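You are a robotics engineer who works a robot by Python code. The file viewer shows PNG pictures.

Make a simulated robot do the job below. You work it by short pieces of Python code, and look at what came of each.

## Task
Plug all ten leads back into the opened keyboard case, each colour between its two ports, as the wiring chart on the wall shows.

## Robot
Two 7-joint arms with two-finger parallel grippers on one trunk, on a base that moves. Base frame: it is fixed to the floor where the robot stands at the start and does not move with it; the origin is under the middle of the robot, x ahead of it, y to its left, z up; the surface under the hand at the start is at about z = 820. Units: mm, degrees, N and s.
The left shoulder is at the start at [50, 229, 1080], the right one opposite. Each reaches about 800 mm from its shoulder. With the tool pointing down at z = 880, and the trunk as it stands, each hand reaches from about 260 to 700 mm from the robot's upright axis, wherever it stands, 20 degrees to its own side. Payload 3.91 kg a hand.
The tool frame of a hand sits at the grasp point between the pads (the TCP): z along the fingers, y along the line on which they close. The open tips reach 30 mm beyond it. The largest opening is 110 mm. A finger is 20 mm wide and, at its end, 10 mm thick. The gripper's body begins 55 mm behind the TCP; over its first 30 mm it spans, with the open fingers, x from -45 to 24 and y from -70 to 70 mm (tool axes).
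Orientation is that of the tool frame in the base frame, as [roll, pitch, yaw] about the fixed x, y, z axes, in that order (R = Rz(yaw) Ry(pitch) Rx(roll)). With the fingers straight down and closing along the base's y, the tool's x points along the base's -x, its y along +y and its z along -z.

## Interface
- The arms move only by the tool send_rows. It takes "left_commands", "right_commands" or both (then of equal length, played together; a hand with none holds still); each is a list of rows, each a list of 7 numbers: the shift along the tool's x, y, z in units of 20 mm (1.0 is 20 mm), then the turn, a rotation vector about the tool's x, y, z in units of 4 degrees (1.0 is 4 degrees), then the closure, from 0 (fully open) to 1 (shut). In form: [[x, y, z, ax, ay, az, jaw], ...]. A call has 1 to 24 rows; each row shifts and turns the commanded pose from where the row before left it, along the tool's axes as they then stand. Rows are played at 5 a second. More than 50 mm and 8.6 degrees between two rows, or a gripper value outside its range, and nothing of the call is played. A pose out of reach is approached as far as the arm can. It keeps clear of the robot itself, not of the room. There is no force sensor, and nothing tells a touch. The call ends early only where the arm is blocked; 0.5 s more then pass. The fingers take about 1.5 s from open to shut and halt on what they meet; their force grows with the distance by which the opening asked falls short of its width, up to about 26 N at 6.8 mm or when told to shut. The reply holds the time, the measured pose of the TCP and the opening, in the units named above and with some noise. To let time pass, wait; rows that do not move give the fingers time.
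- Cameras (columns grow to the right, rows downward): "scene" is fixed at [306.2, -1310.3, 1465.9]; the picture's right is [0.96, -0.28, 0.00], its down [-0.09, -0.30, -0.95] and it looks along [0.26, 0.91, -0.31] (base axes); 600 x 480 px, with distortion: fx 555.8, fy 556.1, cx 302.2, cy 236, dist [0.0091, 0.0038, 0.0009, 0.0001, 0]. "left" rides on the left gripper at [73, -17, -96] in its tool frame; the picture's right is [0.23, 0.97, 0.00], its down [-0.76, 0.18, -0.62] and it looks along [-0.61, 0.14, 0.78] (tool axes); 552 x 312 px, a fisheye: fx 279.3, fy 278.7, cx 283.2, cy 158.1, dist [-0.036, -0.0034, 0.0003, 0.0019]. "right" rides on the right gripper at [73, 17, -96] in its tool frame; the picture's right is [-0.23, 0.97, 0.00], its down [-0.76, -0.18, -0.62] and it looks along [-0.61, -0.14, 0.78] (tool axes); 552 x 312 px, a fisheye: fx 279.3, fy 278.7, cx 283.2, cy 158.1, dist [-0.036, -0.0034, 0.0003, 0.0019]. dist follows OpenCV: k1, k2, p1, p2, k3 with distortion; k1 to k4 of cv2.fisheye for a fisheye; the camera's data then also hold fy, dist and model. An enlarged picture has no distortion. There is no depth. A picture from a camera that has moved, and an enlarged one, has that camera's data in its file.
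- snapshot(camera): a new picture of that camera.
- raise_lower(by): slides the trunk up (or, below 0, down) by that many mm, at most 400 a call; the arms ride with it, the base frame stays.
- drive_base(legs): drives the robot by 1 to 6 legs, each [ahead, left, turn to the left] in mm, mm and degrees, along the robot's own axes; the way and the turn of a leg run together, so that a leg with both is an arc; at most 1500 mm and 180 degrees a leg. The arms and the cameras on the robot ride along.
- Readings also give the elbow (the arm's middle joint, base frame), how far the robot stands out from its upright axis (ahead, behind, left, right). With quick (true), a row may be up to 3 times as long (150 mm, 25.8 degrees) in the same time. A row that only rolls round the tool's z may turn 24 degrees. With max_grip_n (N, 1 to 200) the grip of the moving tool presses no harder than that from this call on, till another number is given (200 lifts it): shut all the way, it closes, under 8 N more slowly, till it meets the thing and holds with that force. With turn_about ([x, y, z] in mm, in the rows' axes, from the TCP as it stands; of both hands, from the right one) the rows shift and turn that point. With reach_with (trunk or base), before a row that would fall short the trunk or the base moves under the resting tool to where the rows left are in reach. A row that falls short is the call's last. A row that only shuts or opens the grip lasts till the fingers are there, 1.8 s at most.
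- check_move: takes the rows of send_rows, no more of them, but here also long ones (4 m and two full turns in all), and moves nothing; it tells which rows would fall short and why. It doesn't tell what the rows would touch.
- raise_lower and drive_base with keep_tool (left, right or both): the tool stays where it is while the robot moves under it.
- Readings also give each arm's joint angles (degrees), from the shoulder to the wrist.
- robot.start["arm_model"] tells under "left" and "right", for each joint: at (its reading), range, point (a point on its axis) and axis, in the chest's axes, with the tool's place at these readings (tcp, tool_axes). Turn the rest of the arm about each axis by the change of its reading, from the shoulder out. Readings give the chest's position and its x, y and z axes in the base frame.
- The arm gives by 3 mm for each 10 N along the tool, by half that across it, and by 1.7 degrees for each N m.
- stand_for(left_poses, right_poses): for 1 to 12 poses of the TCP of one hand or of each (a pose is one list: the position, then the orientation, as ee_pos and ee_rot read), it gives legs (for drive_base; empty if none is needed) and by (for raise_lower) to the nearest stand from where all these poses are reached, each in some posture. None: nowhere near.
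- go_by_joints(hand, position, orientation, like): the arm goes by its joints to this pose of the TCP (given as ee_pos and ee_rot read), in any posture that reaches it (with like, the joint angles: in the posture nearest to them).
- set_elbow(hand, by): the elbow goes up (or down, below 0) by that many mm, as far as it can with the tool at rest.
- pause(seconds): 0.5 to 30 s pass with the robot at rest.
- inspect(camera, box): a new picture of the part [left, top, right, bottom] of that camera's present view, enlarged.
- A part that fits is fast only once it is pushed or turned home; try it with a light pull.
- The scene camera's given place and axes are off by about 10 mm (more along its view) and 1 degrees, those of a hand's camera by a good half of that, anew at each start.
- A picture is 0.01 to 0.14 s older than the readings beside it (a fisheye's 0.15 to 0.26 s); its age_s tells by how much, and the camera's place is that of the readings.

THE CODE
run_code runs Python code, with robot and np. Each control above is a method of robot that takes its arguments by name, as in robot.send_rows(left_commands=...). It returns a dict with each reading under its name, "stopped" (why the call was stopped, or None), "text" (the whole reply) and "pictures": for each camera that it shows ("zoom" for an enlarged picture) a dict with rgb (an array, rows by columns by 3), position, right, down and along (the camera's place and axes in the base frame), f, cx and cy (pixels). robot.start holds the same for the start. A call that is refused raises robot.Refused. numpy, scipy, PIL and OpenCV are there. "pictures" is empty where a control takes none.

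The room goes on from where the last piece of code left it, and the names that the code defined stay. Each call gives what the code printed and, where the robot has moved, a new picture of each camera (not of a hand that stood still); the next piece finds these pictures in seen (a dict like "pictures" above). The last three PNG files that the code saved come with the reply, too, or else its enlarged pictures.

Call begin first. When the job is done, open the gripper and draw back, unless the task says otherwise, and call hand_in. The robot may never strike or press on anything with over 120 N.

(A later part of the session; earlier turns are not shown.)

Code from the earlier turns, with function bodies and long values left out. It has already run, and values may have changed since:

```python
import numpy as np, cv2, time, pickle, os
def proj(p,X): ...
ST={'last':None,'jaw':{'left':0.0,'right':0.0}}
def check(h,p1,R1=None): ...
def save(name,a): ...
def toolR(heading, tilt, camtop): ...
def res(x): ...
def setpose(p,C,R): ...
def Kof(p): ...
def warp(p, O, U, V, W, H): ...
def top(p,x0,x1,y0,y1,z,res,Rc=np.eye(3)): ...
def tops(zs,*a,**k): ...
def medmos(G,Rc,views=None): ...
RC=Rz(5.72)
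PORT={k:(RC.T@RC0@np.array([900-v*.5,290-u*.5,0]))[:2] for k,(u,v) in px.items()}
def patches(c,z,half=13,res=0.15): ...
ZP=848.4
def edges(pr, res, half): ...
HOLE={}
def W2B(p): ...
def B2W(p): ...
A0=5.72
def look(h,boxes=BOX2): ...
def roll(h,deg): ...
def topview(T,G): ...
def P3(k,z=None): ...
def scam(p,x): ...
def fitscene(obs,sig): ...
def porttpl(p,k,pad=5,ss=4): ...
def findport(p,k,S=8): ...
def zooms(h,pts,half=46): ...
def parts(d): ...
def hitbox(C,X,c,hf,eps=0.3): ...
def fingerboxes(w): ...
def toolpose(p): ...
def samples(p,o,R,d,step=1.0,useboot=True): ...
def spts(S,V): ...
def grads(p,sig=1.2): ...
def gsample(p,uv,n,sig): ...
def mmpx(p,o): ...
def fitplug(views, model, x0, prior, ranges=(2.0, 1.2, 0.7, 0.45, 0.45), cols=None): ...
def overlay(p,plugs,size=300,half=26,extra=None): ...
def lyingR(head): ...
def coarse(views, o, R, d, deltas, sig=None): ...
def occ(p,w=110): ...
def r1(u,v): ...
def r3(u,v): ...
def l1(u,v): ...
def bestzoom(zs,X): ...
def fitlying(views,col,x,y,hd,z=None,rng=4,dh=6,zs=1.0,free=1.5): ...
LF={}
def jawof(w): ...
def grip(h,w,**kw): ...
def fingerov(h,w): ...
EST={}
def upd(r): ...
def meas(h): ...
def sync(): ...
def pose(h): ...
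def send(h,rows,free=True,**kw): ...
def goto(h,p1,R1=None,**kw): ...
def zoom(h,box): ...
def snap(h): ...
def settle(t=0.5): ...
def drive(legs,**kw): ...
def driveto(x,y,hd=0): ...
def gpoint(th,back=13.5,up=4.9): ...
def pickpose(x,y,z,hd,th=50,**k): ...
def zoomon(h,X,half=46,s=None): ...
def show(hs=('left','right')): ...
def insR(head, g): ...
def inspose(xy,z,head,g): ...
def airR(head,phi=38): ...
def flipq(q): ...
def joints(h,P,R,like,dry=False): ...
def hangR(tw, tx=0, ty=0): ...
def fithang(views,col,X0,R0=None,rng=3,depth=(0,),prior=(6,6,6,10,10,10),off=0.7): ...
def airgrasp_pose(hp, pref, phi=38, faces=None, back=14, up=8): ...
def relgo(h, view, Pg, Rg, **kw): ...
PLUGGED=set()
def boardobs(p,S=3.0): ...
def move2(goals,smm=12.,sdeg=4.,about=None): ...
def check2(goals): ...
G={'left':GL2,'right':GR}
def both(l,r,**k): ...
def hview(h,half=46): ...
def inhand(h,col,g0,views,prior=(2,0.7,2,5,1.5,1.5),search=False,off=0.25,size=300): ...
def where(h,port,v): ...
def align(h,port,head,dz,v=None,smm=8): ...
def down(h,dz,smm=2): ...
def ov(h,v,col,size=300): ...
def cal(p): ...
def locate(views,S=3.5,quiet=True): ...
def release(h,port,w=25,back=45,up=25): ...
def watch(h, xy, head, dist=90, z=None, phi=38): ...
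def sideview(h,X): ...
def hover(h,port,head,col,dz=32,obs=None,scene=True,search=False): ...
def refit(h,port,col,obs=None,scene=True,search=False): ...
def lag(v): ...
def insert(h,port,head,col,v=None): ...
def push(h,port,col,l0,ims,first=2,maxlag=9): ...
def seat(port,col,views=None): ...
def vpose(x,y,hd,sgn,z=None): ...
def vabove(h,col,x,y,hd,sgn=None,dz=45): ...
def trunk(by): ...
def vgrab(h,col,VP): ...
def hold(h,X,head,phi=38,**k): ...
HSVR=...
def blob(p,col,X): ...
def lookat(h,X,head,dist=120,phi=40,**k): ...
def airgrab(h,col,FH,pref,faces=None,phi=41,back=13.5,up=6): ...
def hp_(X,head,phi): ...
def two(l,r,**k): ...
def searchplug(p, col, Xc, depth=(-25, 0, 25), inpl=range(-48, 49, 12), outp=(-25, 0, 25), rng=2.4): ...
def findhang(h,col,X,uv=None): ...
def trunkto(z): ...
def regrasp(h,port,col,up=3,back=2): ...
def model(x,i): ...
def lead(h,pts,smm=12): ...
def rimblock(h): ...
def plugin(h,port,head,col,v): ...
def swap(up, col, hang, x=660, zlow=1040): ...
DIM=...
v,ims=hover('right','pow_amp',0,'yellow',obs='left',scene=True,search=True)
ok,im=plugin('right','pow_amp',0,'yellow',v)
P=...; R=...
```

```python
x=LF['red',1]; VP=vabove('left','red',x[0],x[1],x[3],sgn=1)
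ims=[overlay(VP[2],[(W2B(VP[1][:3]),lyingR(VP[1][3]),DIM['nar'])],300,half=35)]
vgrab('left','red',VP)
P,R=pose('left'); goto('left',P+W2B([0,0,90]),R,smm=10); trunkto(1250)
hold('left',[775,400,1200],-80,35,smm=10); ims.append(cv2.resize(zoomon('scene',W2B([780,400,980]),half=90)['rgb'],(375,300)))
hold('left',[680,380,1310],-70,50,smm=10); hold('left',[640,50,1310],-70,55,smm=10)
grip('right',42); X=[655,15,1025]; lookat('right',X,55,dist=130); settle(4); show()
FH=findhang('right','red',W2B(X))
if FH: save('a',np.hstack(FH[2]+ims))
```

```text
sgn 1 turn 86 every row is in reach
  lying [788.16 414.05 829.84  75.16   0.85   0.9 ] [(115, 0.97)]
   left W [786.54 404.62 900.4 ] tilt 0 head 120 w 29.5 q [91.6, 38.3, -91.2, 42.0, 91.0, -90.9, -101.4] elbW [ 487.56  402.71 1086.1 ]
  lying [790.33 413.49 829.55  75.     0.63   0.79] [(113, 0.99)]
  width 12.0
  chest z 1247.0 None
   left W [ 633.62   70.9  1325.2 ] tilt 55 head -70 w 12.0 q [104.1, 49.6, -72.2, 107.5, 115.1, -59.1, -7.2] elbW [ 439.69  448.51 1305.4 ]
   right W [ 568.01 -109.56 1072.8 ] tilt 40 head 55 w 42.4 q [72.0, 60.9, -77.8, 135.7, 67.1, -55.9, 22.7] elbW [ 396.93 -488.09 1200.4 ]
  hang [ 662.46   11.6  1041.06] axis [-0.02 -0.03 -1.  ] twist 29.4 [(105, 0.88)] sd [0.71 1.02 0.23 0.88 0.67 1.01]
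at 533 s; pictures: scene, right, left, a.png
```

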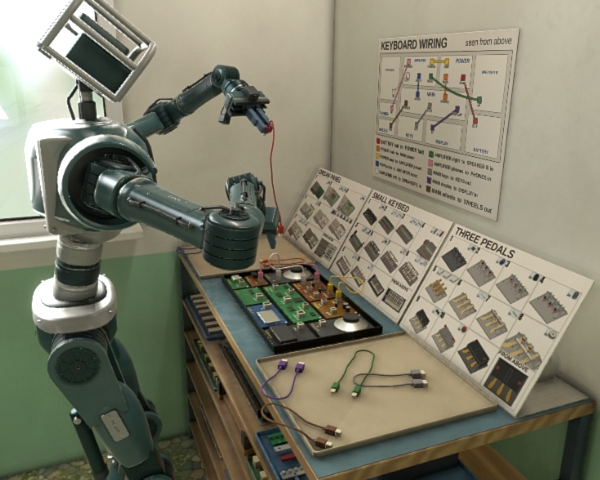

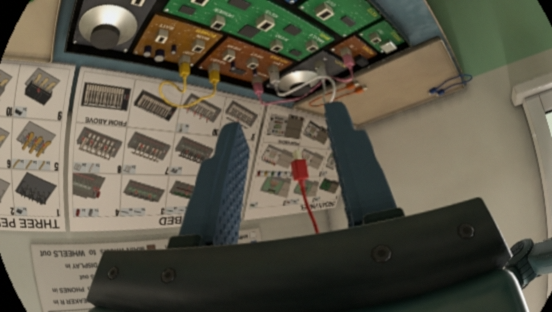

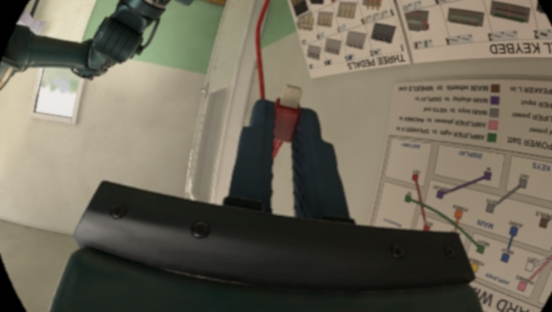

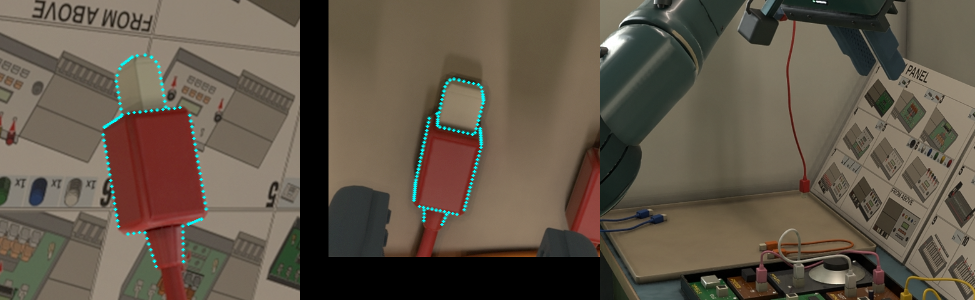

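```python
ok,ims=airgrab('right','red',FH,40,faces=0,back=15.5); print(ok)
if ok:
    FH=swap('right','red',269,zlow=1050); show()
    if FH: ims+=FH[2]; print(RC.T@FH[0][1])
save('a',np.hstack(ims))
```

```text
heading 29 faces 0
  hang [ 666.77   13.45 1040.18] axis [ 0.02 -0.02 -1.  ] twist 24.7 [(102, 0.91)] sd [0.8  0.46 0.28 1.11 1.73 0.77]
  hang [ 666.71   13.74 1040.31] axis [ 0.03 -0.01 -1.  ] twist 24.8 [(104, 0.93)] sd [0.79 0.46 0.27 1.01 1.74 0.75]
  hang [ 665.92   12.82 1039.81] axis [-0.03 -0.04 -1.  ] twist 24.0 [(105, 0.9)] sd [0.58 0.27 0.2  0.59 1.1  0.59]
  rest along -1.2 side 0.1 up 1.3 turn [0.22 3.5  0.62]
  hang [ 668.11   12.94 1040.75] axis [-0.06 -0.06 -1.  ] twist 22.2 [(102, 0.96)] sd [0.63 0.27 0.27 0.6  1.19 0.57]
  rest along 2.2 side -1.9 up 0.4 turn [1.95 2.21 0.92]
  width 11.2
  in hand right [ 3.64 -0.18 38.4 ] tilt 41.4 side -0.1 [(42, 0.9)] sd [0.56 0.17 1.1  1.69 0.85 0.79]
True
  hang [ 644.54  -12.2  1012.09] axis [-0.13 -0.38 -0.91] twist 175.8 [(58, 0.93)] sd [0.99 1.61 0.63 0.93 0.96 1.82]
   left W [ 605.07  121.   1068.  ] tilt 40 head -65 w 41.6 q [81.8, 61.1, -89.0, 123.6, 85.8, -47.1, -3.8] elbW [ 396.81  486.98 1231.3 ]
   right W [ 656.27  -59.2  1274.7 ] tilt 45 head 70 w 11.2 q [90.6, 40.2, -61.2, 103.7, 101.2, -73.4, -3.9] elbW [ 481.17 -417.64 1264.7 ]
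[[ 0.99 -0.02 -0.13]
 [-0.07 -0.92 -0.38]
 [-0.11  0.39 -0.91]]
at 554 s; pictures: scene, right, left, a.png
```

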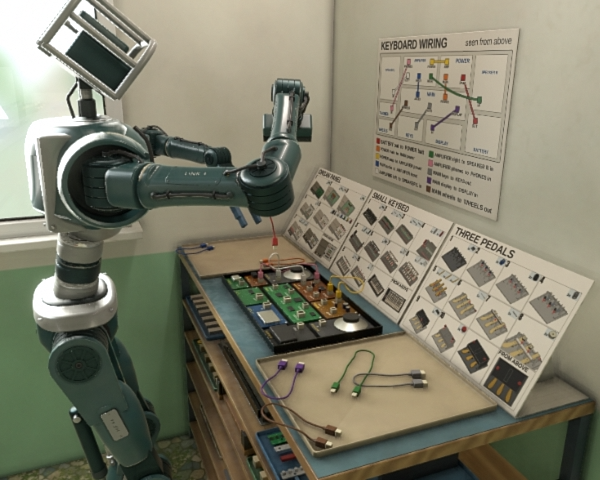

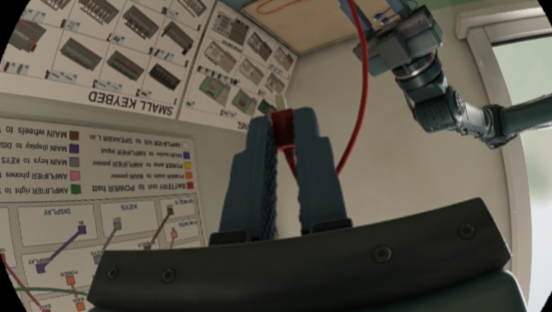

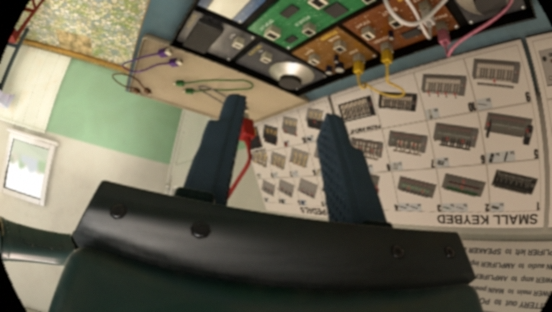

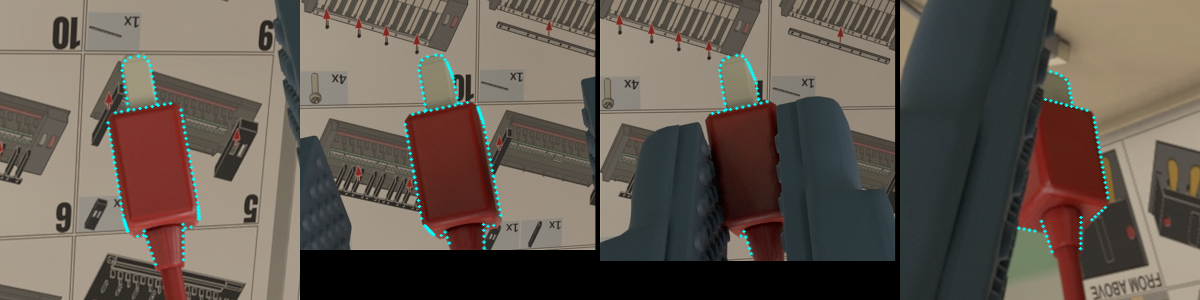

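```python
X=B2W(FH[0][0]); lookat('left',X,-30,dist=90); settle(1)
FH=findhang('left','red',W2B(X+[0,0,8])); print(RC.T@FH[0][1])
ok,ims=airgrab('left','red',FH,-10,faces=0,back=15.5); print(ok); save('a',np.hstack(FH[2]+ims)); show()
```

```text
hang [ 642.96   -9.77 1013.78] axis [-0.13 -0.42 -0.9 ] twist 174.6 [(105, 0.85)] sd [1.   0.35 0.32 0.28 1.06 0.85]
[[-0.99  0.04 -0.13]
 [ 0.09  0.9  -0.42]
 [ 0.1  -0.43 -0.9 ]]
  heading -5 faces 0
  hang [ 642.01   -9.18 1012.46] axis [-0.07 -0.43 -0.9 ] twist 179.9 [(107, 0.87)] sd [1.38 0.1  0.59 0.39 2.14 1.16]
  hang [ 642.16   -9.25 1012.54] axis [-0.04 -0.43 -0.9 ] twist 179.8 [(108, 0.88)] sd [1.04 0.09 0.38 0.43 2.14 1.12]
  hang [ 642.79   -9.1  1012.19] axis [-0.11 -0.43 -0.89] twist 178.2 [(106, 0.92)] sd [0.61 0.06 0.28 0.34 1.09 0.67]
  rest along -0.8 side 0.8 up -0.2 turn [ 0.33  3.96 -0.17]
  width 11.2
  in hand left [ 5.71  0.17 36.05] tilt 43.5 side -0.2 [(43, 0.93)] sd [0.51 0.17 1.09 1.53 0.89 0.82]
True
   left W [ 623.91    3.03 1042.7 ] tilt 45 head -27 w 11.2 q [66.2, 29.7, -80.7, 123.6, 31.4, -78.1, 101.9] elbW [ 487.26  364.55 1137.6 ]
   right W [ 656.26  -59.3  1274.6 ] tilt 45 head 70 w 11.2 q [91.3, 39.9, -60.9, 103.0, 101.7, -74.0, -3.8] elbW [ 485.14 -418.13 1262.  ]
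at 565 s; pictures: scene, left, a.png
```

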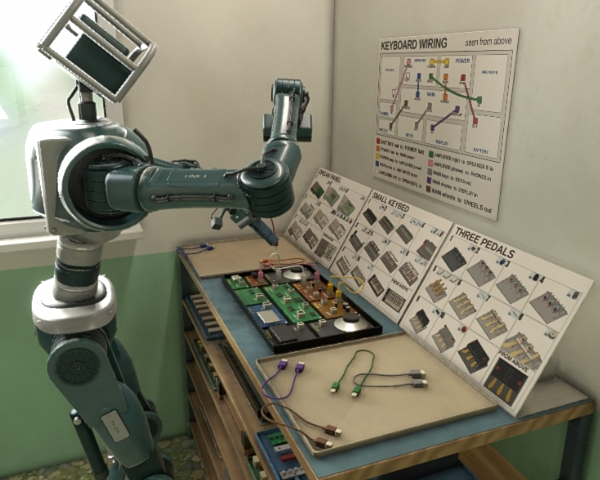

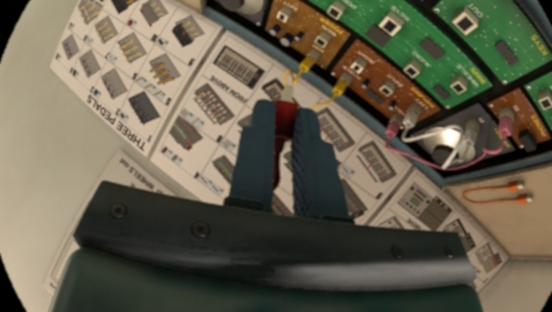

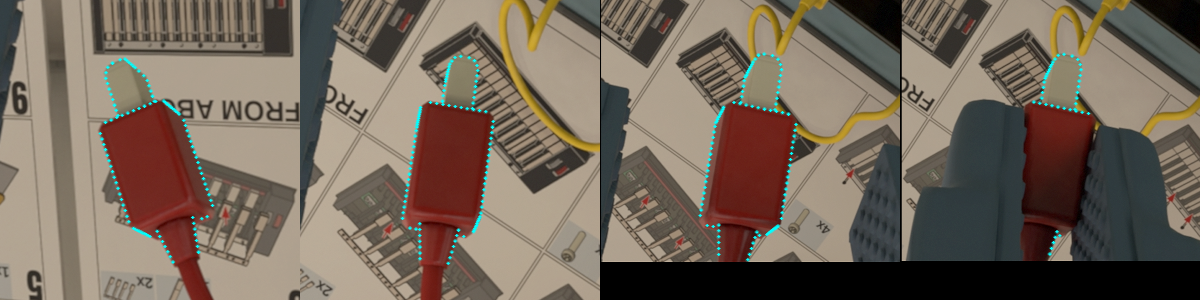

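```python
ok=both((680,-10,1100,-15),(670,-150,1220,70),smm=14) and both((720,-50,1170,0),(710,-215,1170,70),smm=14)
if ok:
    trunkto(1075)
    ok=both((772,-88,930,0),(775,-250,935,68),smm=12) and both((776.4,-88,ZP+33,0),(778,-245,912,68),smm=10)
if ok:
    settle(); v,ims=refit('left','pow_batt','red',obs='right',scene=False,search=True); save('a',np.hstack(ims)); show()
```

```text
chest z 1074.5 None
  locate left n 33 in 30 shift W [-0.   -0.02 -0.01] [ 0.01 -0.    0.  ] sd [0.14 0.15 0.19]
  locate right n 145 in 144 shift W [-1.46  1.31  0.8 ] [-0.05  0.01  0.03] sd [0.09 0.12 0.12]
  in hand left [ 5.84  0.21 36.03] tilt 44.7 side -0.3 [(43, 0.91), (52, 0.94)] sd [0.14 0.08 0.26 0.41 0.68 0.61]
  left vs pow_batt: shoulder [-1.15  0.87 33.31] tip [-1.36  0.9 ] lean [-1.18  0.17] twist -0.3 | cmd-actual [ 1.24 -0.56 -0.5 ]
   left W [755.98 -88.09 911.1 ] tilt 44 head -0 w 11.2 q [83.0, -1.3, -86.6, 76.8, 39.7, -82.8, 79.1] elbW [ 540.45  201.24 1041.5 ]
   right W [ 768.19 -267.19  943.4 ] tilt 41 head 68 w 11.2 q [71.5, 50.6, -57.9, 74.6, 104.6, -76.0, -49.2] elbW [ 436.75 -459.82 1020.6 ]
at 576 s; pictures: scene, right, left, a.png
```

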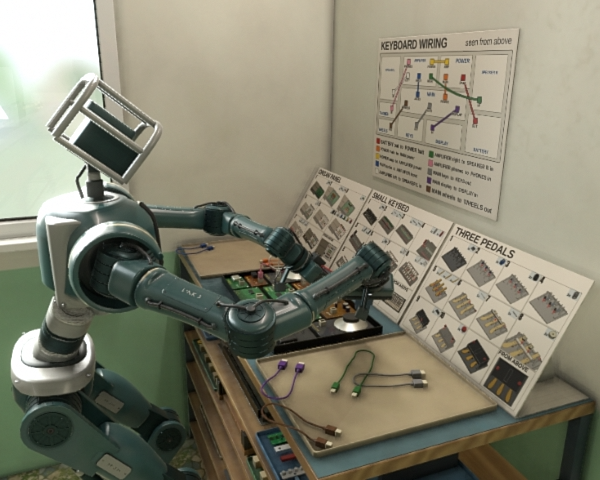

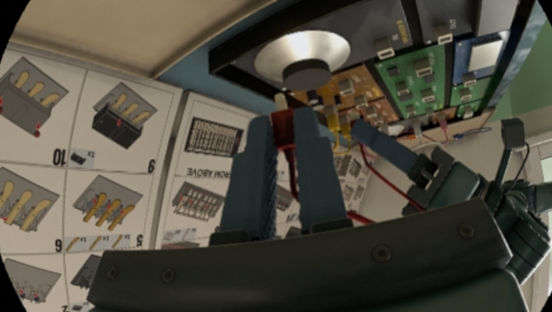

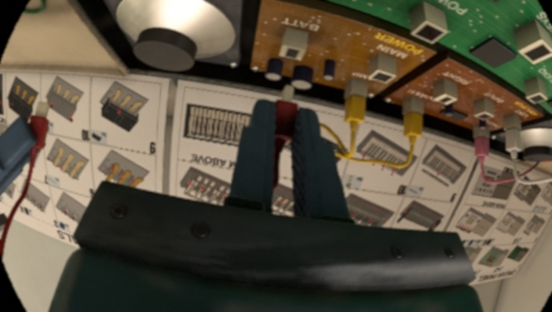

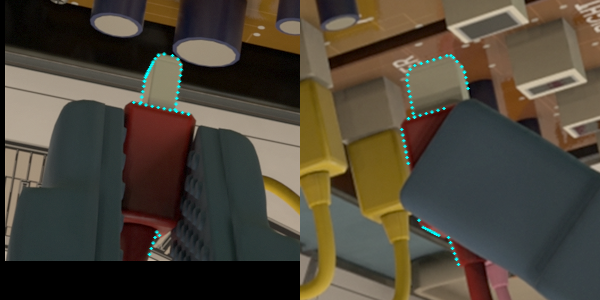

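```python
ok,im=plugin('left','pow_batt',0,'red',v); print(ok); save('a',np.hstack(im))
if ok:
    release('left','pow_batt',w=24,back=45,up=40); P,R=pose('left'); goto('left',P+W2B([-30,60,70]),R); grip('left',70)
    watch('left',PORT['batt'],-75,dist=170,z=ZP+100,phi=35)
    lead('right',[(720,-260,905,30),(660,-220,900,0)])
    v,ims=hover('right','batt',0,'red',obs='left',scene=False,search=True); save('b',np.hstack(ims)); show()
```

```text
fingertip below shoulder by -1.4
  left vs pow_batt: shoulder [ 0.06  0.65 14.76] tip [-0.01  0.62] lean [-0.42 -0.19] twist 0.2 | cmd-actual [ 0.88 -1.12 -1.42]
  left vs pow_batt: shoulder [ 0.1   0.59 12.84] tip [0.14 0.61] lean [0.24 0.08] twist 0.1 | cmd-actual [ 1.05 -1.27 -1.17]
  left vs pow_batt: shoulder [-0.29 -0.39 12.87] tip [-0.25 -0.38] lean [0.21 0.07] twist 0.2 | cmd-actual [ 1.43 -0.53 -0.96]
  left vs pow_batt: shoulder [-0.14 -0.13  7.57] tip [-0.14 -0.16] lean [-0.01 -0.2 ] twist 0.2 | cmd-actual [ 1.16 -0.93 -2.61]
  left vs pow_batt: shoulder [-0.23 -0.15  4.37] tip [-0.13 -0.19] lean [ 0.55 -0.24] twist 0.2 | cmd-actual [ 1.55 -0.93 -8.21]
  left vs pow_batt: shoulder [-0.14 -0.12  0.41] tip [-0.03 -0.16] lean [ 0.63 -0.21] twist -0.0 | cmd-actual [ 1.51 -1.02 -6.21]
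  pull test:
  left vs pow_batt: shoulder [-0.12 -0.11  0.31] tip [-0.15 -0.14] lean [-0.15 -0.18] twist 0.0 | cmd-actual [ 1.08 -0.99  1.04]
True
  locate right n 51 in 44 shift W [ 0.   -0.02 -0.02] [ 0. -0.  0.] sd [0.1  0.12 0.13]
  locate left n 107 in 101 shift W [-0.07  0.25  0.28] [-0.07 -0.05  0.07] sd [0.11 0.1  0.14]
  in hand right [ 3.86 -0.2  38.59] tilt 43.3 side 0.5 [(44, 0.89), (57, 0.81)] sd [0.15 0.08 0.27 0.38 0.64 0.64]
  right vs batt: shoulder [ 0.28  2.31 32.33] tip [-0.09  2.41] lean [-2.06  0.6 ] twist -0.7 | cmd-actual [-0.66 -2.54 -1.26]
   left W [612.99  43.52 980.5 ] tilt 35 head -75 w 69.6 q [82.7, 40.7, -68.2, 114.1, 93.6, -72.6, -2.6] elbW [ 478.36  413.18 1044.9 ]
   right W [ 638.03 -139.89  910.4 ] tilt 41 head 0 w 11.2 q [68.0, 42.7, -69.6, 130.0, 39.5, -96.2, 75.9] elbW [ 460.75 -428.86  986.3 ]
at 602 s; pictures: scene, right, left, a.png, b.png
```

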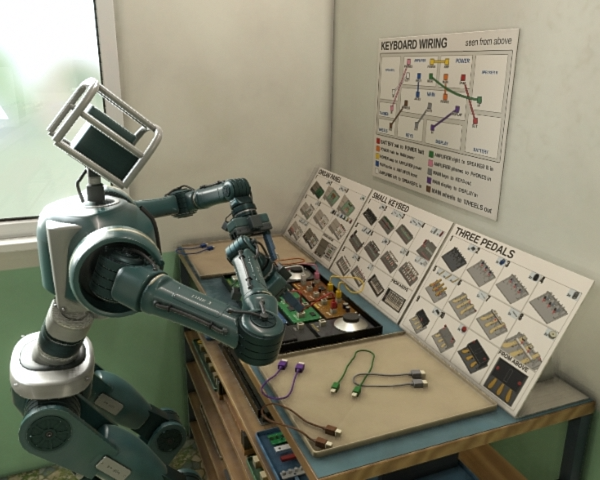

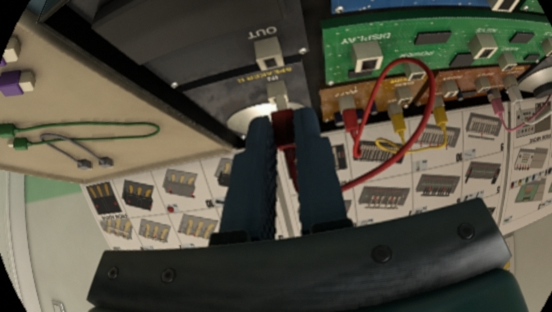

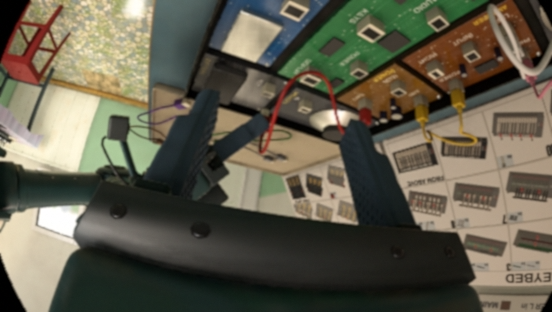

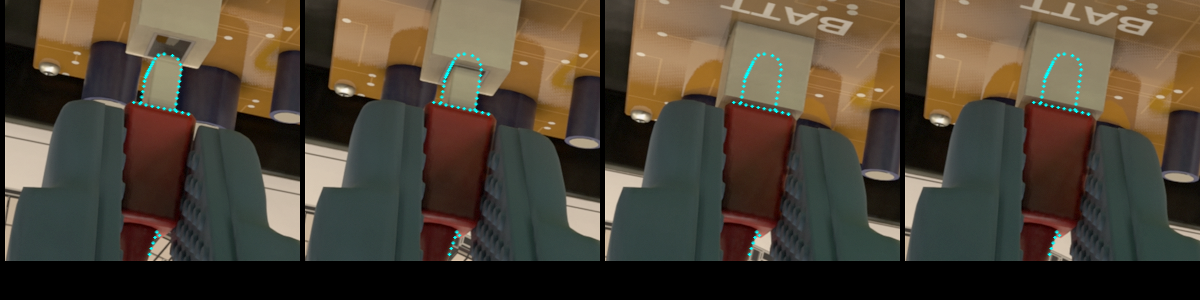

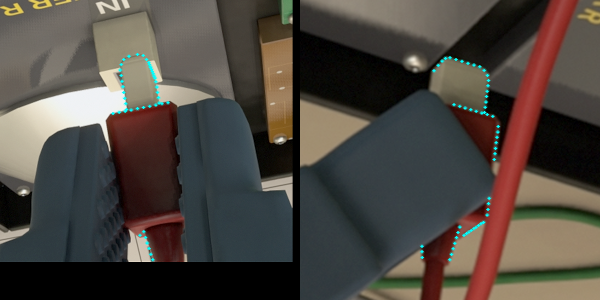

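```python
ok,im=plugin('right','batt',0,'red',v); print(ok); save('a',np.hstack(im))
def overview(h,X=(690,20),z=1110,G_=(560,900,-250,290,ZP,0.55)):
    R=toolR(A0,8,False); P=W2B([X[0]-60,X[1],z]); c=check(h,P,R)
    if 'every row' not in c: print(c); return None
    goto(h,P,R); 
    if ST['last'][h+'_grip_width']<100: grip(h,110)
    s,zs=look(h,[[100,0,260,160],[200,0,360,160],[300,0,460,160]]); return s,zs
if ok:
    release('right','batt',w=24,back=30,up=45); P,R=pose('right'); goto('right',P+W2B([0,-60,100]),R); hold('right',[640,-380,1090],30,30)
    upd(robot.set_elbow(hand='right',by=100)); settle()
    save('b',zoomon('scene',W2B([720,-60,870]),half=55)['rgb']); show()
```

```text
fingertip below shoulder by -2.8
  right vs batt: shoulder [ 0.86  0.55 13.56] tip [0.86 0.6 ] lean [-0.03  0.29] twist -0.2 | cmd-actual [-1.32 -2.7  -0.83]
  right vs batt: shoulder [ 0.26  0.1  13.52] tip [0.28 0.09] lean [ 0.11 -0.08] twist 0.0 | cmd-actual [-1.09 -2.58 -1.3 ]
  right vs batt: shoulder [0.08 0.16 7.34] tip [0.15 0.15] lean [ 0.42 -0.06] twist 0.0 | cmd-actual [-0.74 -2.63 -2.51]
  right vs batt: shoulder [0.03 0.1  1.85] tip [0.19 0.09] lean [ 0.9  -0.06] twist -0.0 | cmd-actual [-0.44 -2.6  -5.82]
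  right vs batt: shoulder [0.08 0.08 0.33] tip [0.24 0.08] lean [ 0.89 -0.04] twist -0.0 | cmd-actual [-0.49 -2.56 -6.3 ]
  pull test:
  right vs batt: shoulder [0.21 0.05 0.23] tip [0.17 0.04] lean [-0.25 -0.07] twist 0.1 | cmd-actual [-1.23 -2.51  0.53]
True
   left W [611.73  41.94 980.9 ] tilt 35 head -76 w 69.6 q [81.8, 40.9, -68.4, 114.3, 92.8, -72.2, -2.8] elbW [ 475.11  414.81 1046.6 ]
   right W [ 629.86 -384.99 1114.3 ] tilt 30 head 30 w 24.3 q [162.9, 72.4, -138.2, 99.7, 115.4, -79.7, -7.3] elbW [ 281.67 -523.08 1172.3 ]
at 623 s; pictures: scene, right, a.png, b.png
```

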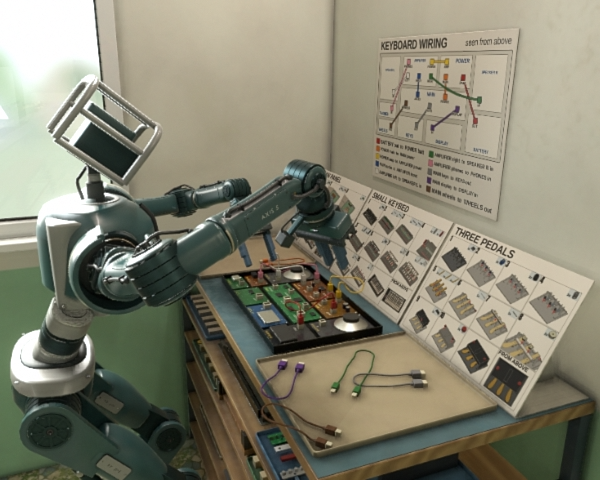

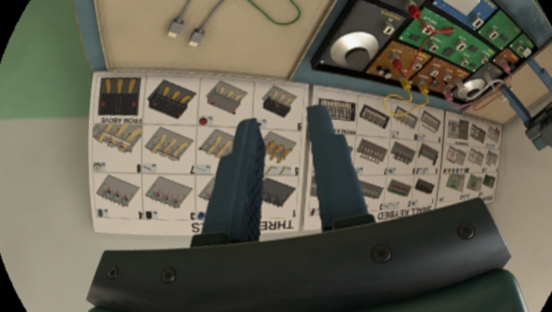

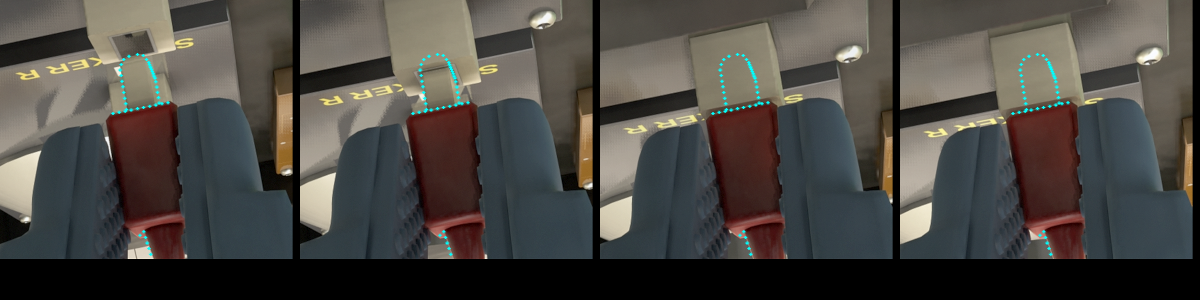

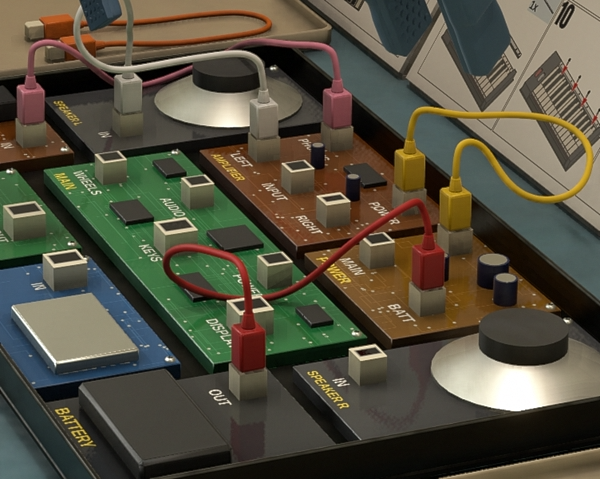

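```python
def cmask(p,col):
    hsv=cv2.cvtColor(cv2.GaussianBlur(p['rgb'],(0,0),0.7).astype(np.float32)/255,cv2.COLOR_RGB2HSV)
    if col=='white': return ((hsv[...,1]<0.3)&(hsv[...,2]>0.42)).astype(np.uint8)
    (h0,h1),(s0,s1)=HSVR[col]; return (((hsv[...,0]-h0)%360<h1-h0)&(hsv[...,1]>s0)&(hsv[...,1]<=s1)&(hsv[...,2]>0.06)).astype(np.uint8)
def cable3d(col,views,box,res=2.,dil=1.0):
    g=np.stack(np.meshgrid(*[np.arange(box[2*i],box[2*i+1],res) for i in range(3)],indexing='ij'),-1).reshape(-1,3); X=g@RC.T
    for p in views:
        m=cmask(p,col); k=int(2*dil*mmpx(p,X.mean(0)))|1; m=cv2.dilate(m,np.ones((k,k),np.uint8)); uv=np.round(proj(p,X)).astype(int); H,W=m.shape
        ins=(uv[:,0]>=0)&(uv[:,0]<W)&(uv[:,1]>=0)&(uv[:,1]<H); ok=np.zeros(len(X),bool); ok[ins]=m[uv[ins,1],uv[ins,0]]>0
        for (P,Rt,w) in p.get('occ',[]):
            for c,hf in fingerboxes(w): ok|=hitbox(Rt.T@(p['position']-P),(X-P)@Rt,c,hf)
        X=X[ok]
    return X@RC
def plan_img(ptsets,box=(580,880,-240,260),s=2.0):
    im=np.full((int((box[1]-box[0])*s),int((box[3]-box[2])*s),3),255,np.uint8); f=lambda x,y:(int((box[3]-y)*s),int((box[1]-x)*s))
    for k,c in PORT.items():
        r=HOLE[k][2]/2; cv2.rectangle(im,f(c[0]+r,c[1]+r),f(c[0]-r,c[1]-r),(0,0,0),-1 if k in PLUGGED else 1); cv2.putText(im,k,f(c[0]-16,c[1]+16),0,0.35,(0,0,0))
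    for pts in ptsets:
        for x,y,z in pts[np.argsort(pts[:,2])]:
            c=cv2.applyColorMap(np.uint8([[np.clip((z-835)/130*255,0,255)]]),cv2.COLORMAP_JET)[0,0][::-1]; cv2.circle(im,f(x,y),2,[int(a) for a in c],-1)
    for z in range(840,965,20):
        c=cv2.applyColorMap(np.uint8([[np.clip((z-835)/130*255,0,255)]]),cv2.COLORMAP_JET)[0,0][::-1]; cv2.putText(im,str(z),(2+(z-840)*2,12),0,0.45,[int(a) for a in c],1)
    return im
Xc=W2B([710,-90,875]); vs=[zoomon('scene',Xc,half=55),zoomon('left',Xc,half=90),zoomon('right',Xc,half=60)]
pts=cable3d('red',vs,(600,800,-200,20,836,960)); print(len(pts))
save('a',plan_img([pts],(600,840,-200,80))); save('b',np.hstack([v['rgb'][::-1,::-1] for v in vs[1:]]))
```

```text
4878
at 623 s; pictures: a.png, b.png
```

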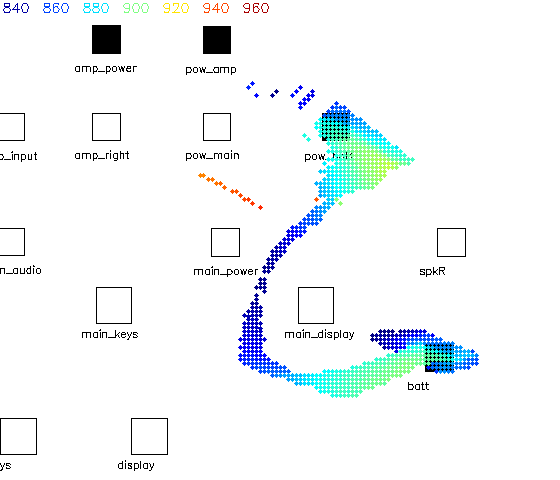

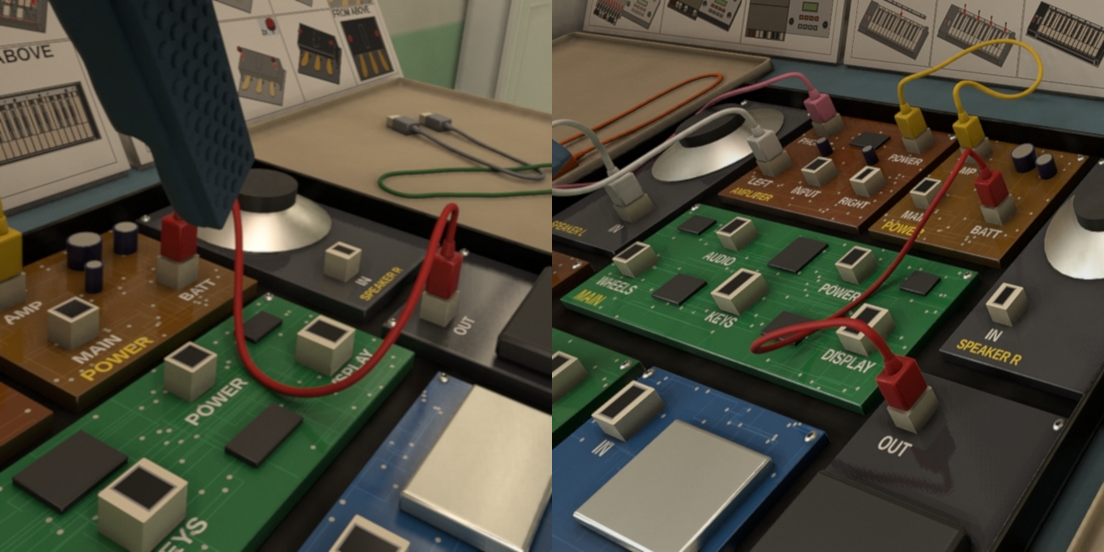

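```python
def elbowto(h,dz):
    # put the elbow about dz above the shoulder
    by=ST['last']['chest position'][2]+dz-ST['last'][h+'_elbow'][2]
    if abs(by)>15: upd(robot.set_elbow(hand=h,by=float(by))); EST[h]=meas(h)
P,R=pose('left'); goto('left',P+W2B([-10,20,130]),R); hold('left',[660,340,1080],0,15); elbowto('left',40); elbowto('right',50)
x=LF['orange',0]; VP=vabove('left','orange',x[0],x[1],x[3],sgn=1)
ims=[overlay(VP[2],[(W2B(VP[1][:3]),lyingR(VP[1][3]),DIM['sq'])],300,half=35)]
vgrab('left','orange',VP)
P,R=pose('left'); goto('left',P+W2B([0,0,90]),R,smm=10); trunkto(1235)
hold('left',[725,380,1170],-30,35,smm=10)
hold('left',[660,370,1275],-60,50,smm=10); hold('left',[640,50,1275],-70,55,smm=10)
grip('right',42); X=[660,12,1050]; hold('right',[600,-200,1130],55,40); lookat('right',X,55,dist=130); settle(3); show()
FH=findhang('right','orange',W2B(X))
if FH: save('a',np.hstack(FH[2]+ims))
```

```text
sgn 1 turn 15 every row is in reach
  lying [ 730.44  374.59  830.17 -180.7     0.44    1.08] [(119, 0.98)]
   left W [741.05 372.8  900.1 ] tilt 0 head 0 w 29.8 q [84.9, 48.8, -78.0, 67.8, 83.7, -96.2, 18.2] elbW [ 449.17  447.86 1060.2 ]
  lying [731.82 374.61 830.19 179.13   0.14   1.48] [(118, 0.97)]
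  width 11.7
  chest z 1234.4 None
   left W [ 631.99   68.65 1290.  ] tilt 55 head -70 w 11.7 q [89.8, 46.9, -57.6, 109.6, 105.8, -65.2, -4.1] elbW [ 456.38  441.51 1244.3 ]
   right W [ 571.36 -110.19 1096.  ] tilt 40 head 55 w 42.3 q [109.5, 60.2, -109.6, 135.4, 78.3, -44.2, 26.5] elbW [ 397.83 -491.1  1281.8 ]
  hang [ 652.72    0.14 1050.77] axis [ 0.    0.01 -1.  ] twist 37.5 [(110, 0.95)] sd [0.56 0.84 0.27 0.91 0.68 0.76]
at 663 s; pictures: scene, right, left, a.png
```

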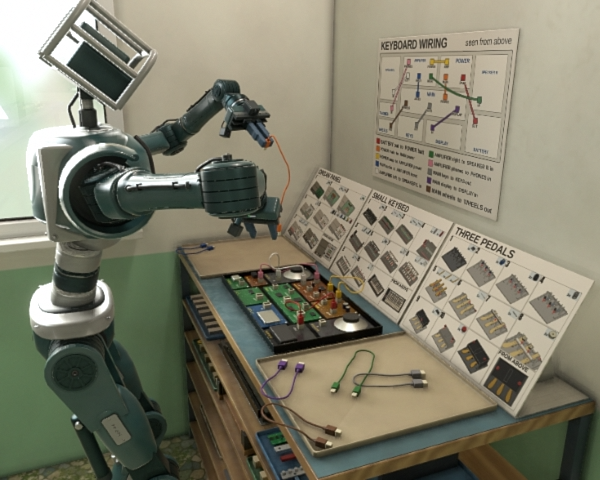

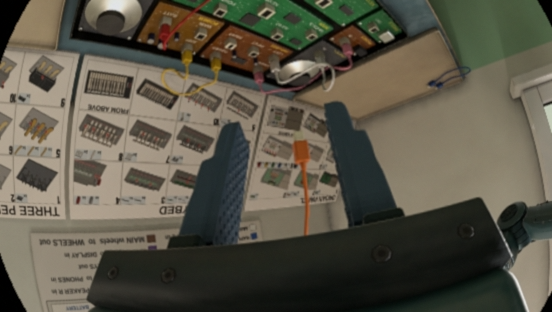

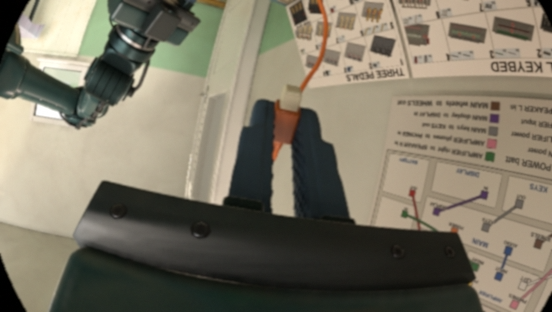

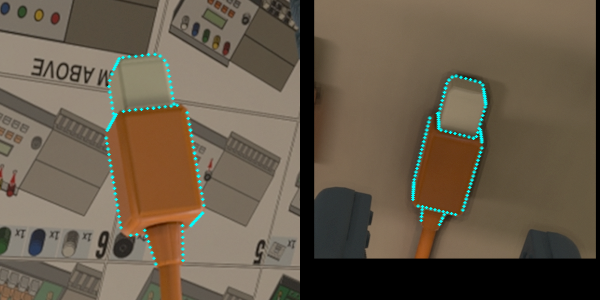

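```python
ok,ims=airgrab('right','orange',FH,50,back=15.5); print(ok)
if ok:
    FH=swap('right','orange',224,zlow=1060); show()
    if FH: ims+=FH[2]; print(RC.T@FH[0][1])
save('a',np.hstack(ims))
```

```text
heading 38 faces 0
  hang [ 652.53   -0.74 1050.91] axis [ 0.01  0.01 -1.  ] twist 36.5 [(110, 0.97)] sd [0.62 0.5  0.22 0.75 0.88 0.53]
  hang [ 652.71   -0.59 1050.87] axis [ 0.01  0.01 -1.  ] twist 36.3 [(110, 0.97)] sd [0.62 0.5  0.22 0.74 0.88 0.52]
  hang [ 653.02   -0.25 1050.01] axis [ 0.    0.01 -1.  ] twist 36.8 [(110, 0.97)] sd [0.44 0.33 0.21 0.65 0.86 0.58]
  rest along 1.7 side -0.0 up -0.2 turn [-0.31 -0.26 -0.31]
  hang [ 653.46    0.45 1050.86] axis [ 0.01  0.01 -1.  ] twist 37.0 [(106, 0.98)] sd [0.44 0.33 0.22 0.64 0.85 0.57]
  rest along -0.3 side 0.5 up -0.4 turn [-0.2  -0.05 -0.13]
  width 11.7
  in hand right [ 5.4   0.15 37.56] tilt 41.0 side 0.4 [(46, 0.96)] sd [0.4  0.12 0.84 1.13 0.75 0.72]
True
  hang [ 675.87  -13.53 1021.17] axis [-0.11 -0.48 -0.87] twist 80.6 [(106, 0.89)] sd [0.7  0.97 0.39 0.52 0.77 1.04]
   left W [ 605.75  121.73 1077.9 ] tilt 40 head -65 w 41.7 q [68.8, 59.6, -68.0, 124.1, 85.7, -58.7, -3.7] elbW [ 395.06  485.54 1180.7 ]
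   right W [ 652.88  -59.87 1241.5 ] tilt 45 head 70 w 11.7 q [112.8, 45.1, -92.6, 105.5, 116.6, -54.3, -10.4] elbW [ 450.   -435.82 1323.8 ]
[[ 0.14  0.98 -0.11]
 [ 0.86 -0.18 -0.48]
 [-0.49 -0.02 -0.87]]
at 684 s; pictures: scene, right, left, a.png
```

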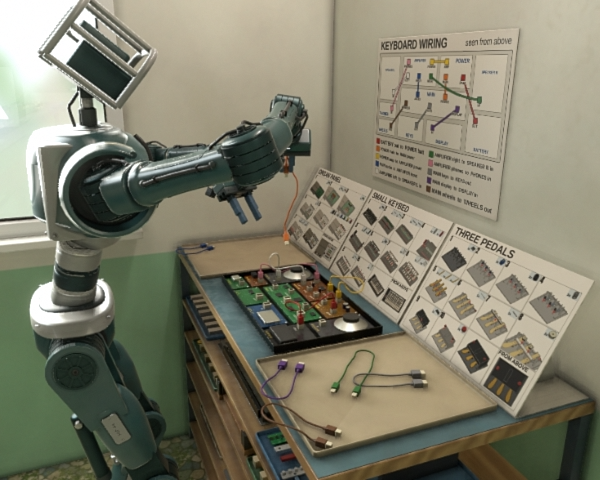

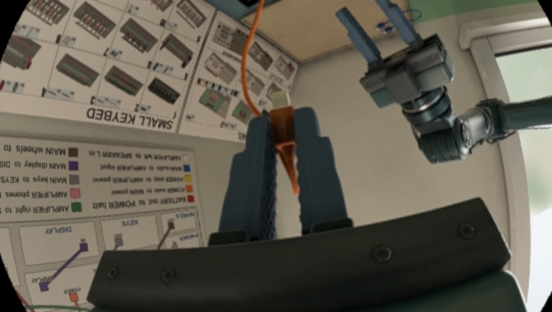

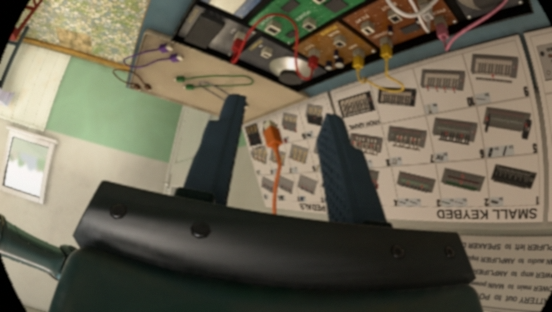

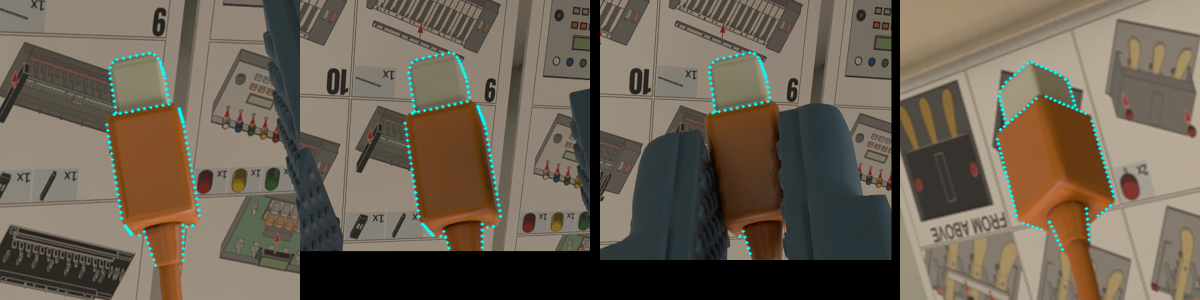

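```python
ok,ims=airgrab('left','orange',FH,-10,back=15.5); print(ok); save('a',np.hstack(ims))
ok=ok and both((690,0,1110,-15),(670,-130,1200,70),smm=14) and both((720,-15,1165,0),(710,-165,1175,70),smm=14)
if ok:
    trunkto(1075)
    ok=both((770,-28,950,0),(765,-175,965,68),smm=12) and both((776.5,-28.6,ZP+35,0),(770,-165,945,68),smm=10)
if ok:
    settle(); v,ims=refit('left','pow_main','orange',obs='right',scene=False,search=True); save('b',np.hstack(ims)); show()
```

```text
heading -10 faces 1
  hang [ 675.13   -8.66 1023.22] axis [-0.09 -0.51 -0.85] twist 82.9 [(112, 0.91)] sd [0.88 0.12 0.31 0.26 1.07 0.8 ]
  hang [ 674.11   -8.47 1023.46] axis [-0.08 -0.51 -0.85] twist 83.2 [(112, 0.9)] sd [0.9  0.13 0.32 0.27 1.12 0.84]
  hang [ 674.12   -8.03 1022.55] axis [-0.07 -0.51 -0.86] twist 83.6 [(110, 0.93)] sd [0.64 0.11 0.3  0.27 0.82 0.76]
  rest along -0.6 side -0.6 up 0.8 turn [-0.03 -0.49 -0.25]
  width 11.0
  in hand left [ 5.08  0.2  36.45] tilt 40.3 side -0.3 [(47, 0.94)] sd [0.51 0.18 1.14 1.09 0.86 0.79]
True
  chest z 1076.3 None
  locate left n 46 in 39 shift W [0.04 0.02 0.07] [-0.01  0.02 -0.  ] sd [0.12 0.14 0.15]
  locate right n 132 in 126 shift W [-0.9   1.21  0.17] [-0.02 -0.01  0.08] sd [0.11 0.09 0.14]
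  in hand left [ 5.03  0.24 36.67] tilt 40.8 side -0.4 [(47, 0.94), (54, 0.93)] sd [0.13 0.08 0.27 0.31 0.59 0.55]
  left vs pow_main: shoulder [-0.94  0.27 33.92] tip [-1.04  0.21] lean [-0.57 -0.35] twist -0.1 | cmd-actual [ 1.22 -0.96 -0.09]
   left W [757.18 -30.02 912.6 ] tilt 40 head -0 w 11.0 q [78.4, 8.5, -78.9, 85.5, 39.1, -86.6, 72.9] elbW [ 537.46  253.7  1018.5 ]
   right W [ 763.   -184.57  976.9 ] tilt 41 head 68 w 11.7 q [98.7, 48.2, -95.4, 81.5, 121.1, -59.2, -42.0] elbW [ 453.99 -451.19 1109.1 ]
at 703 s; pictures: scene, right, left, a.png, b.png
```

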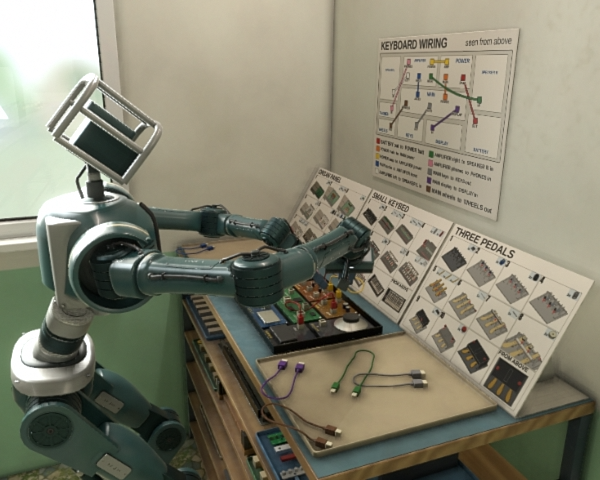

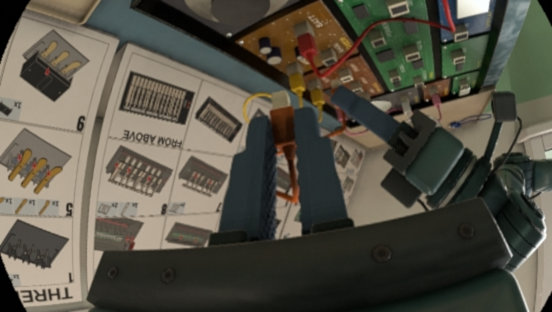

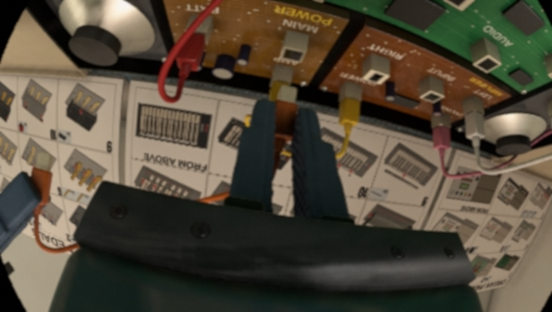

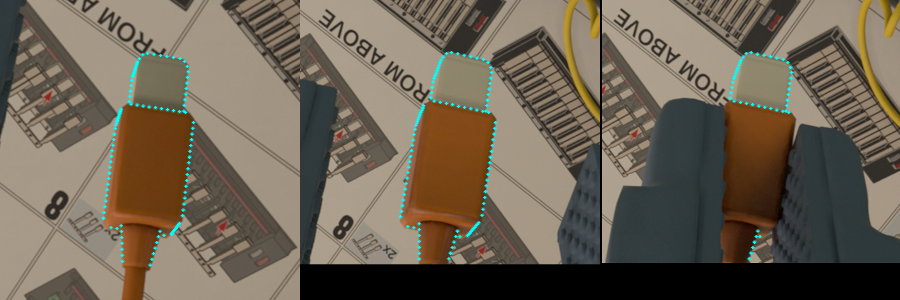

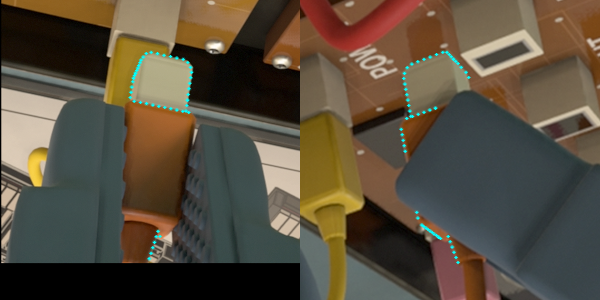

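```python
ok,im=plugin('left','pow_main',0,'orange',v); print(ok); save('a',np.hstack(im))
if ok:
    release('left','pow_main',w=24,back=45,up=45); P,R=pose('left'); goto('left',P+W2B([-30,40,90]),R); grip('left',70); elbowto('left',40)
    watch('left',PORT['main_power'],-65,dist=160,z=ZP+135,phi=28)
    lead('right',[(780,-110,945,20),(740,-50,930,0)])
    v,ims=hover('right','main_power',0,'orange',obs='left',scene=False,search=True); save('b',np.hstack(ims)); show()
```

```text
fingertip below shoulder by -1.8
  left vs pow_main: shoulder [-0.52  0.06 13.94] tip [-0.54  0.06] lean [-0.06 -0.01] twist 0.2 | cmd-actual [ 1.62 -0.87 -0.05]
  left vs pow_main: shoulder [-0.46 -0.07  7.85] tip [-0.43 -0.08] lean [ 0.17 -0.03] twist 0.2 | cmd-actual [ 1.67 -0.74 -1.82]
  left vs pow_main: shoulder [-0.56 -0.09  4.06] tip [-0.41 -0.1 ] lean [ 0.85 -0.03] twist 0.3 | cmd-actual [ 2.14 -0.71 -6.79]
  left vs pow_main: shoulder [-0.49 -0.08  0.92] tip [-0.37 -0.09] lean [ 0.66 -0.06] twist 0.2 | cmd-actual [ 1.98 -0.75 -5.72]
  left vs pow_main: shoulder [-0.48 -0.09  0.16] tip [-0.34 -0.1 ] lean [ 0.79 -0.08] twist 0.2 | cmd-actual [ 2.04 -0.75 -6.91]
  pull test:
  left vs pow_main: shoulder [-0.4  -0.08  0.15] tip [-0.45 -0.08] lean [-0.26 -0.02] twist 0.2 | cmd-actual [ 1.39 -0.75  1.79]
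True
  locate right n 73 in 68 shift W [-0.01  0.01 -0.01] [-0. -0. -0.] sd [0.06 0.09 0.09]
  locate left n 144 in 140 shift W [ 1.1  -0.58  0.24] [ 0.02 -0.12  0.03] sd [0.12 0.1  0.12]
  in hand right [ 5.21 -0.03 38.37] tilt 42.0 side 0.3 [(46, 0.96), (41, 0.88)] sd [0.15 0.08 0.31 0.38 0.63 0.61]
  right vs main_power: shoulder [ 1.49 -0.18 32.9 ] tip [ 1.34 -0.16] lean [-0.86  0.13] twist 0.4 | cmd-actual [-0.63 -0.43 -1.37]
   left W [ 644.39  125.2  1017.3 ] tilt 28 head -65 w 70.2 q [87.8, 47.2, -66.7, 108.3, 97.0, -83.0, -3.0] elbW [ 457.14  441.13 1075.1 ]
   right W [698.77 -34.21 912.3 ] tilt 41 head 0 w 11.7 q [107.5, 18.5, -113.1, 107.3, 57.5, -69.9, 99.0] elbW [ 522.25 -312.51 1161.6 ]
at 730 s; pictures: scene, right, left, a.png, b.png
```

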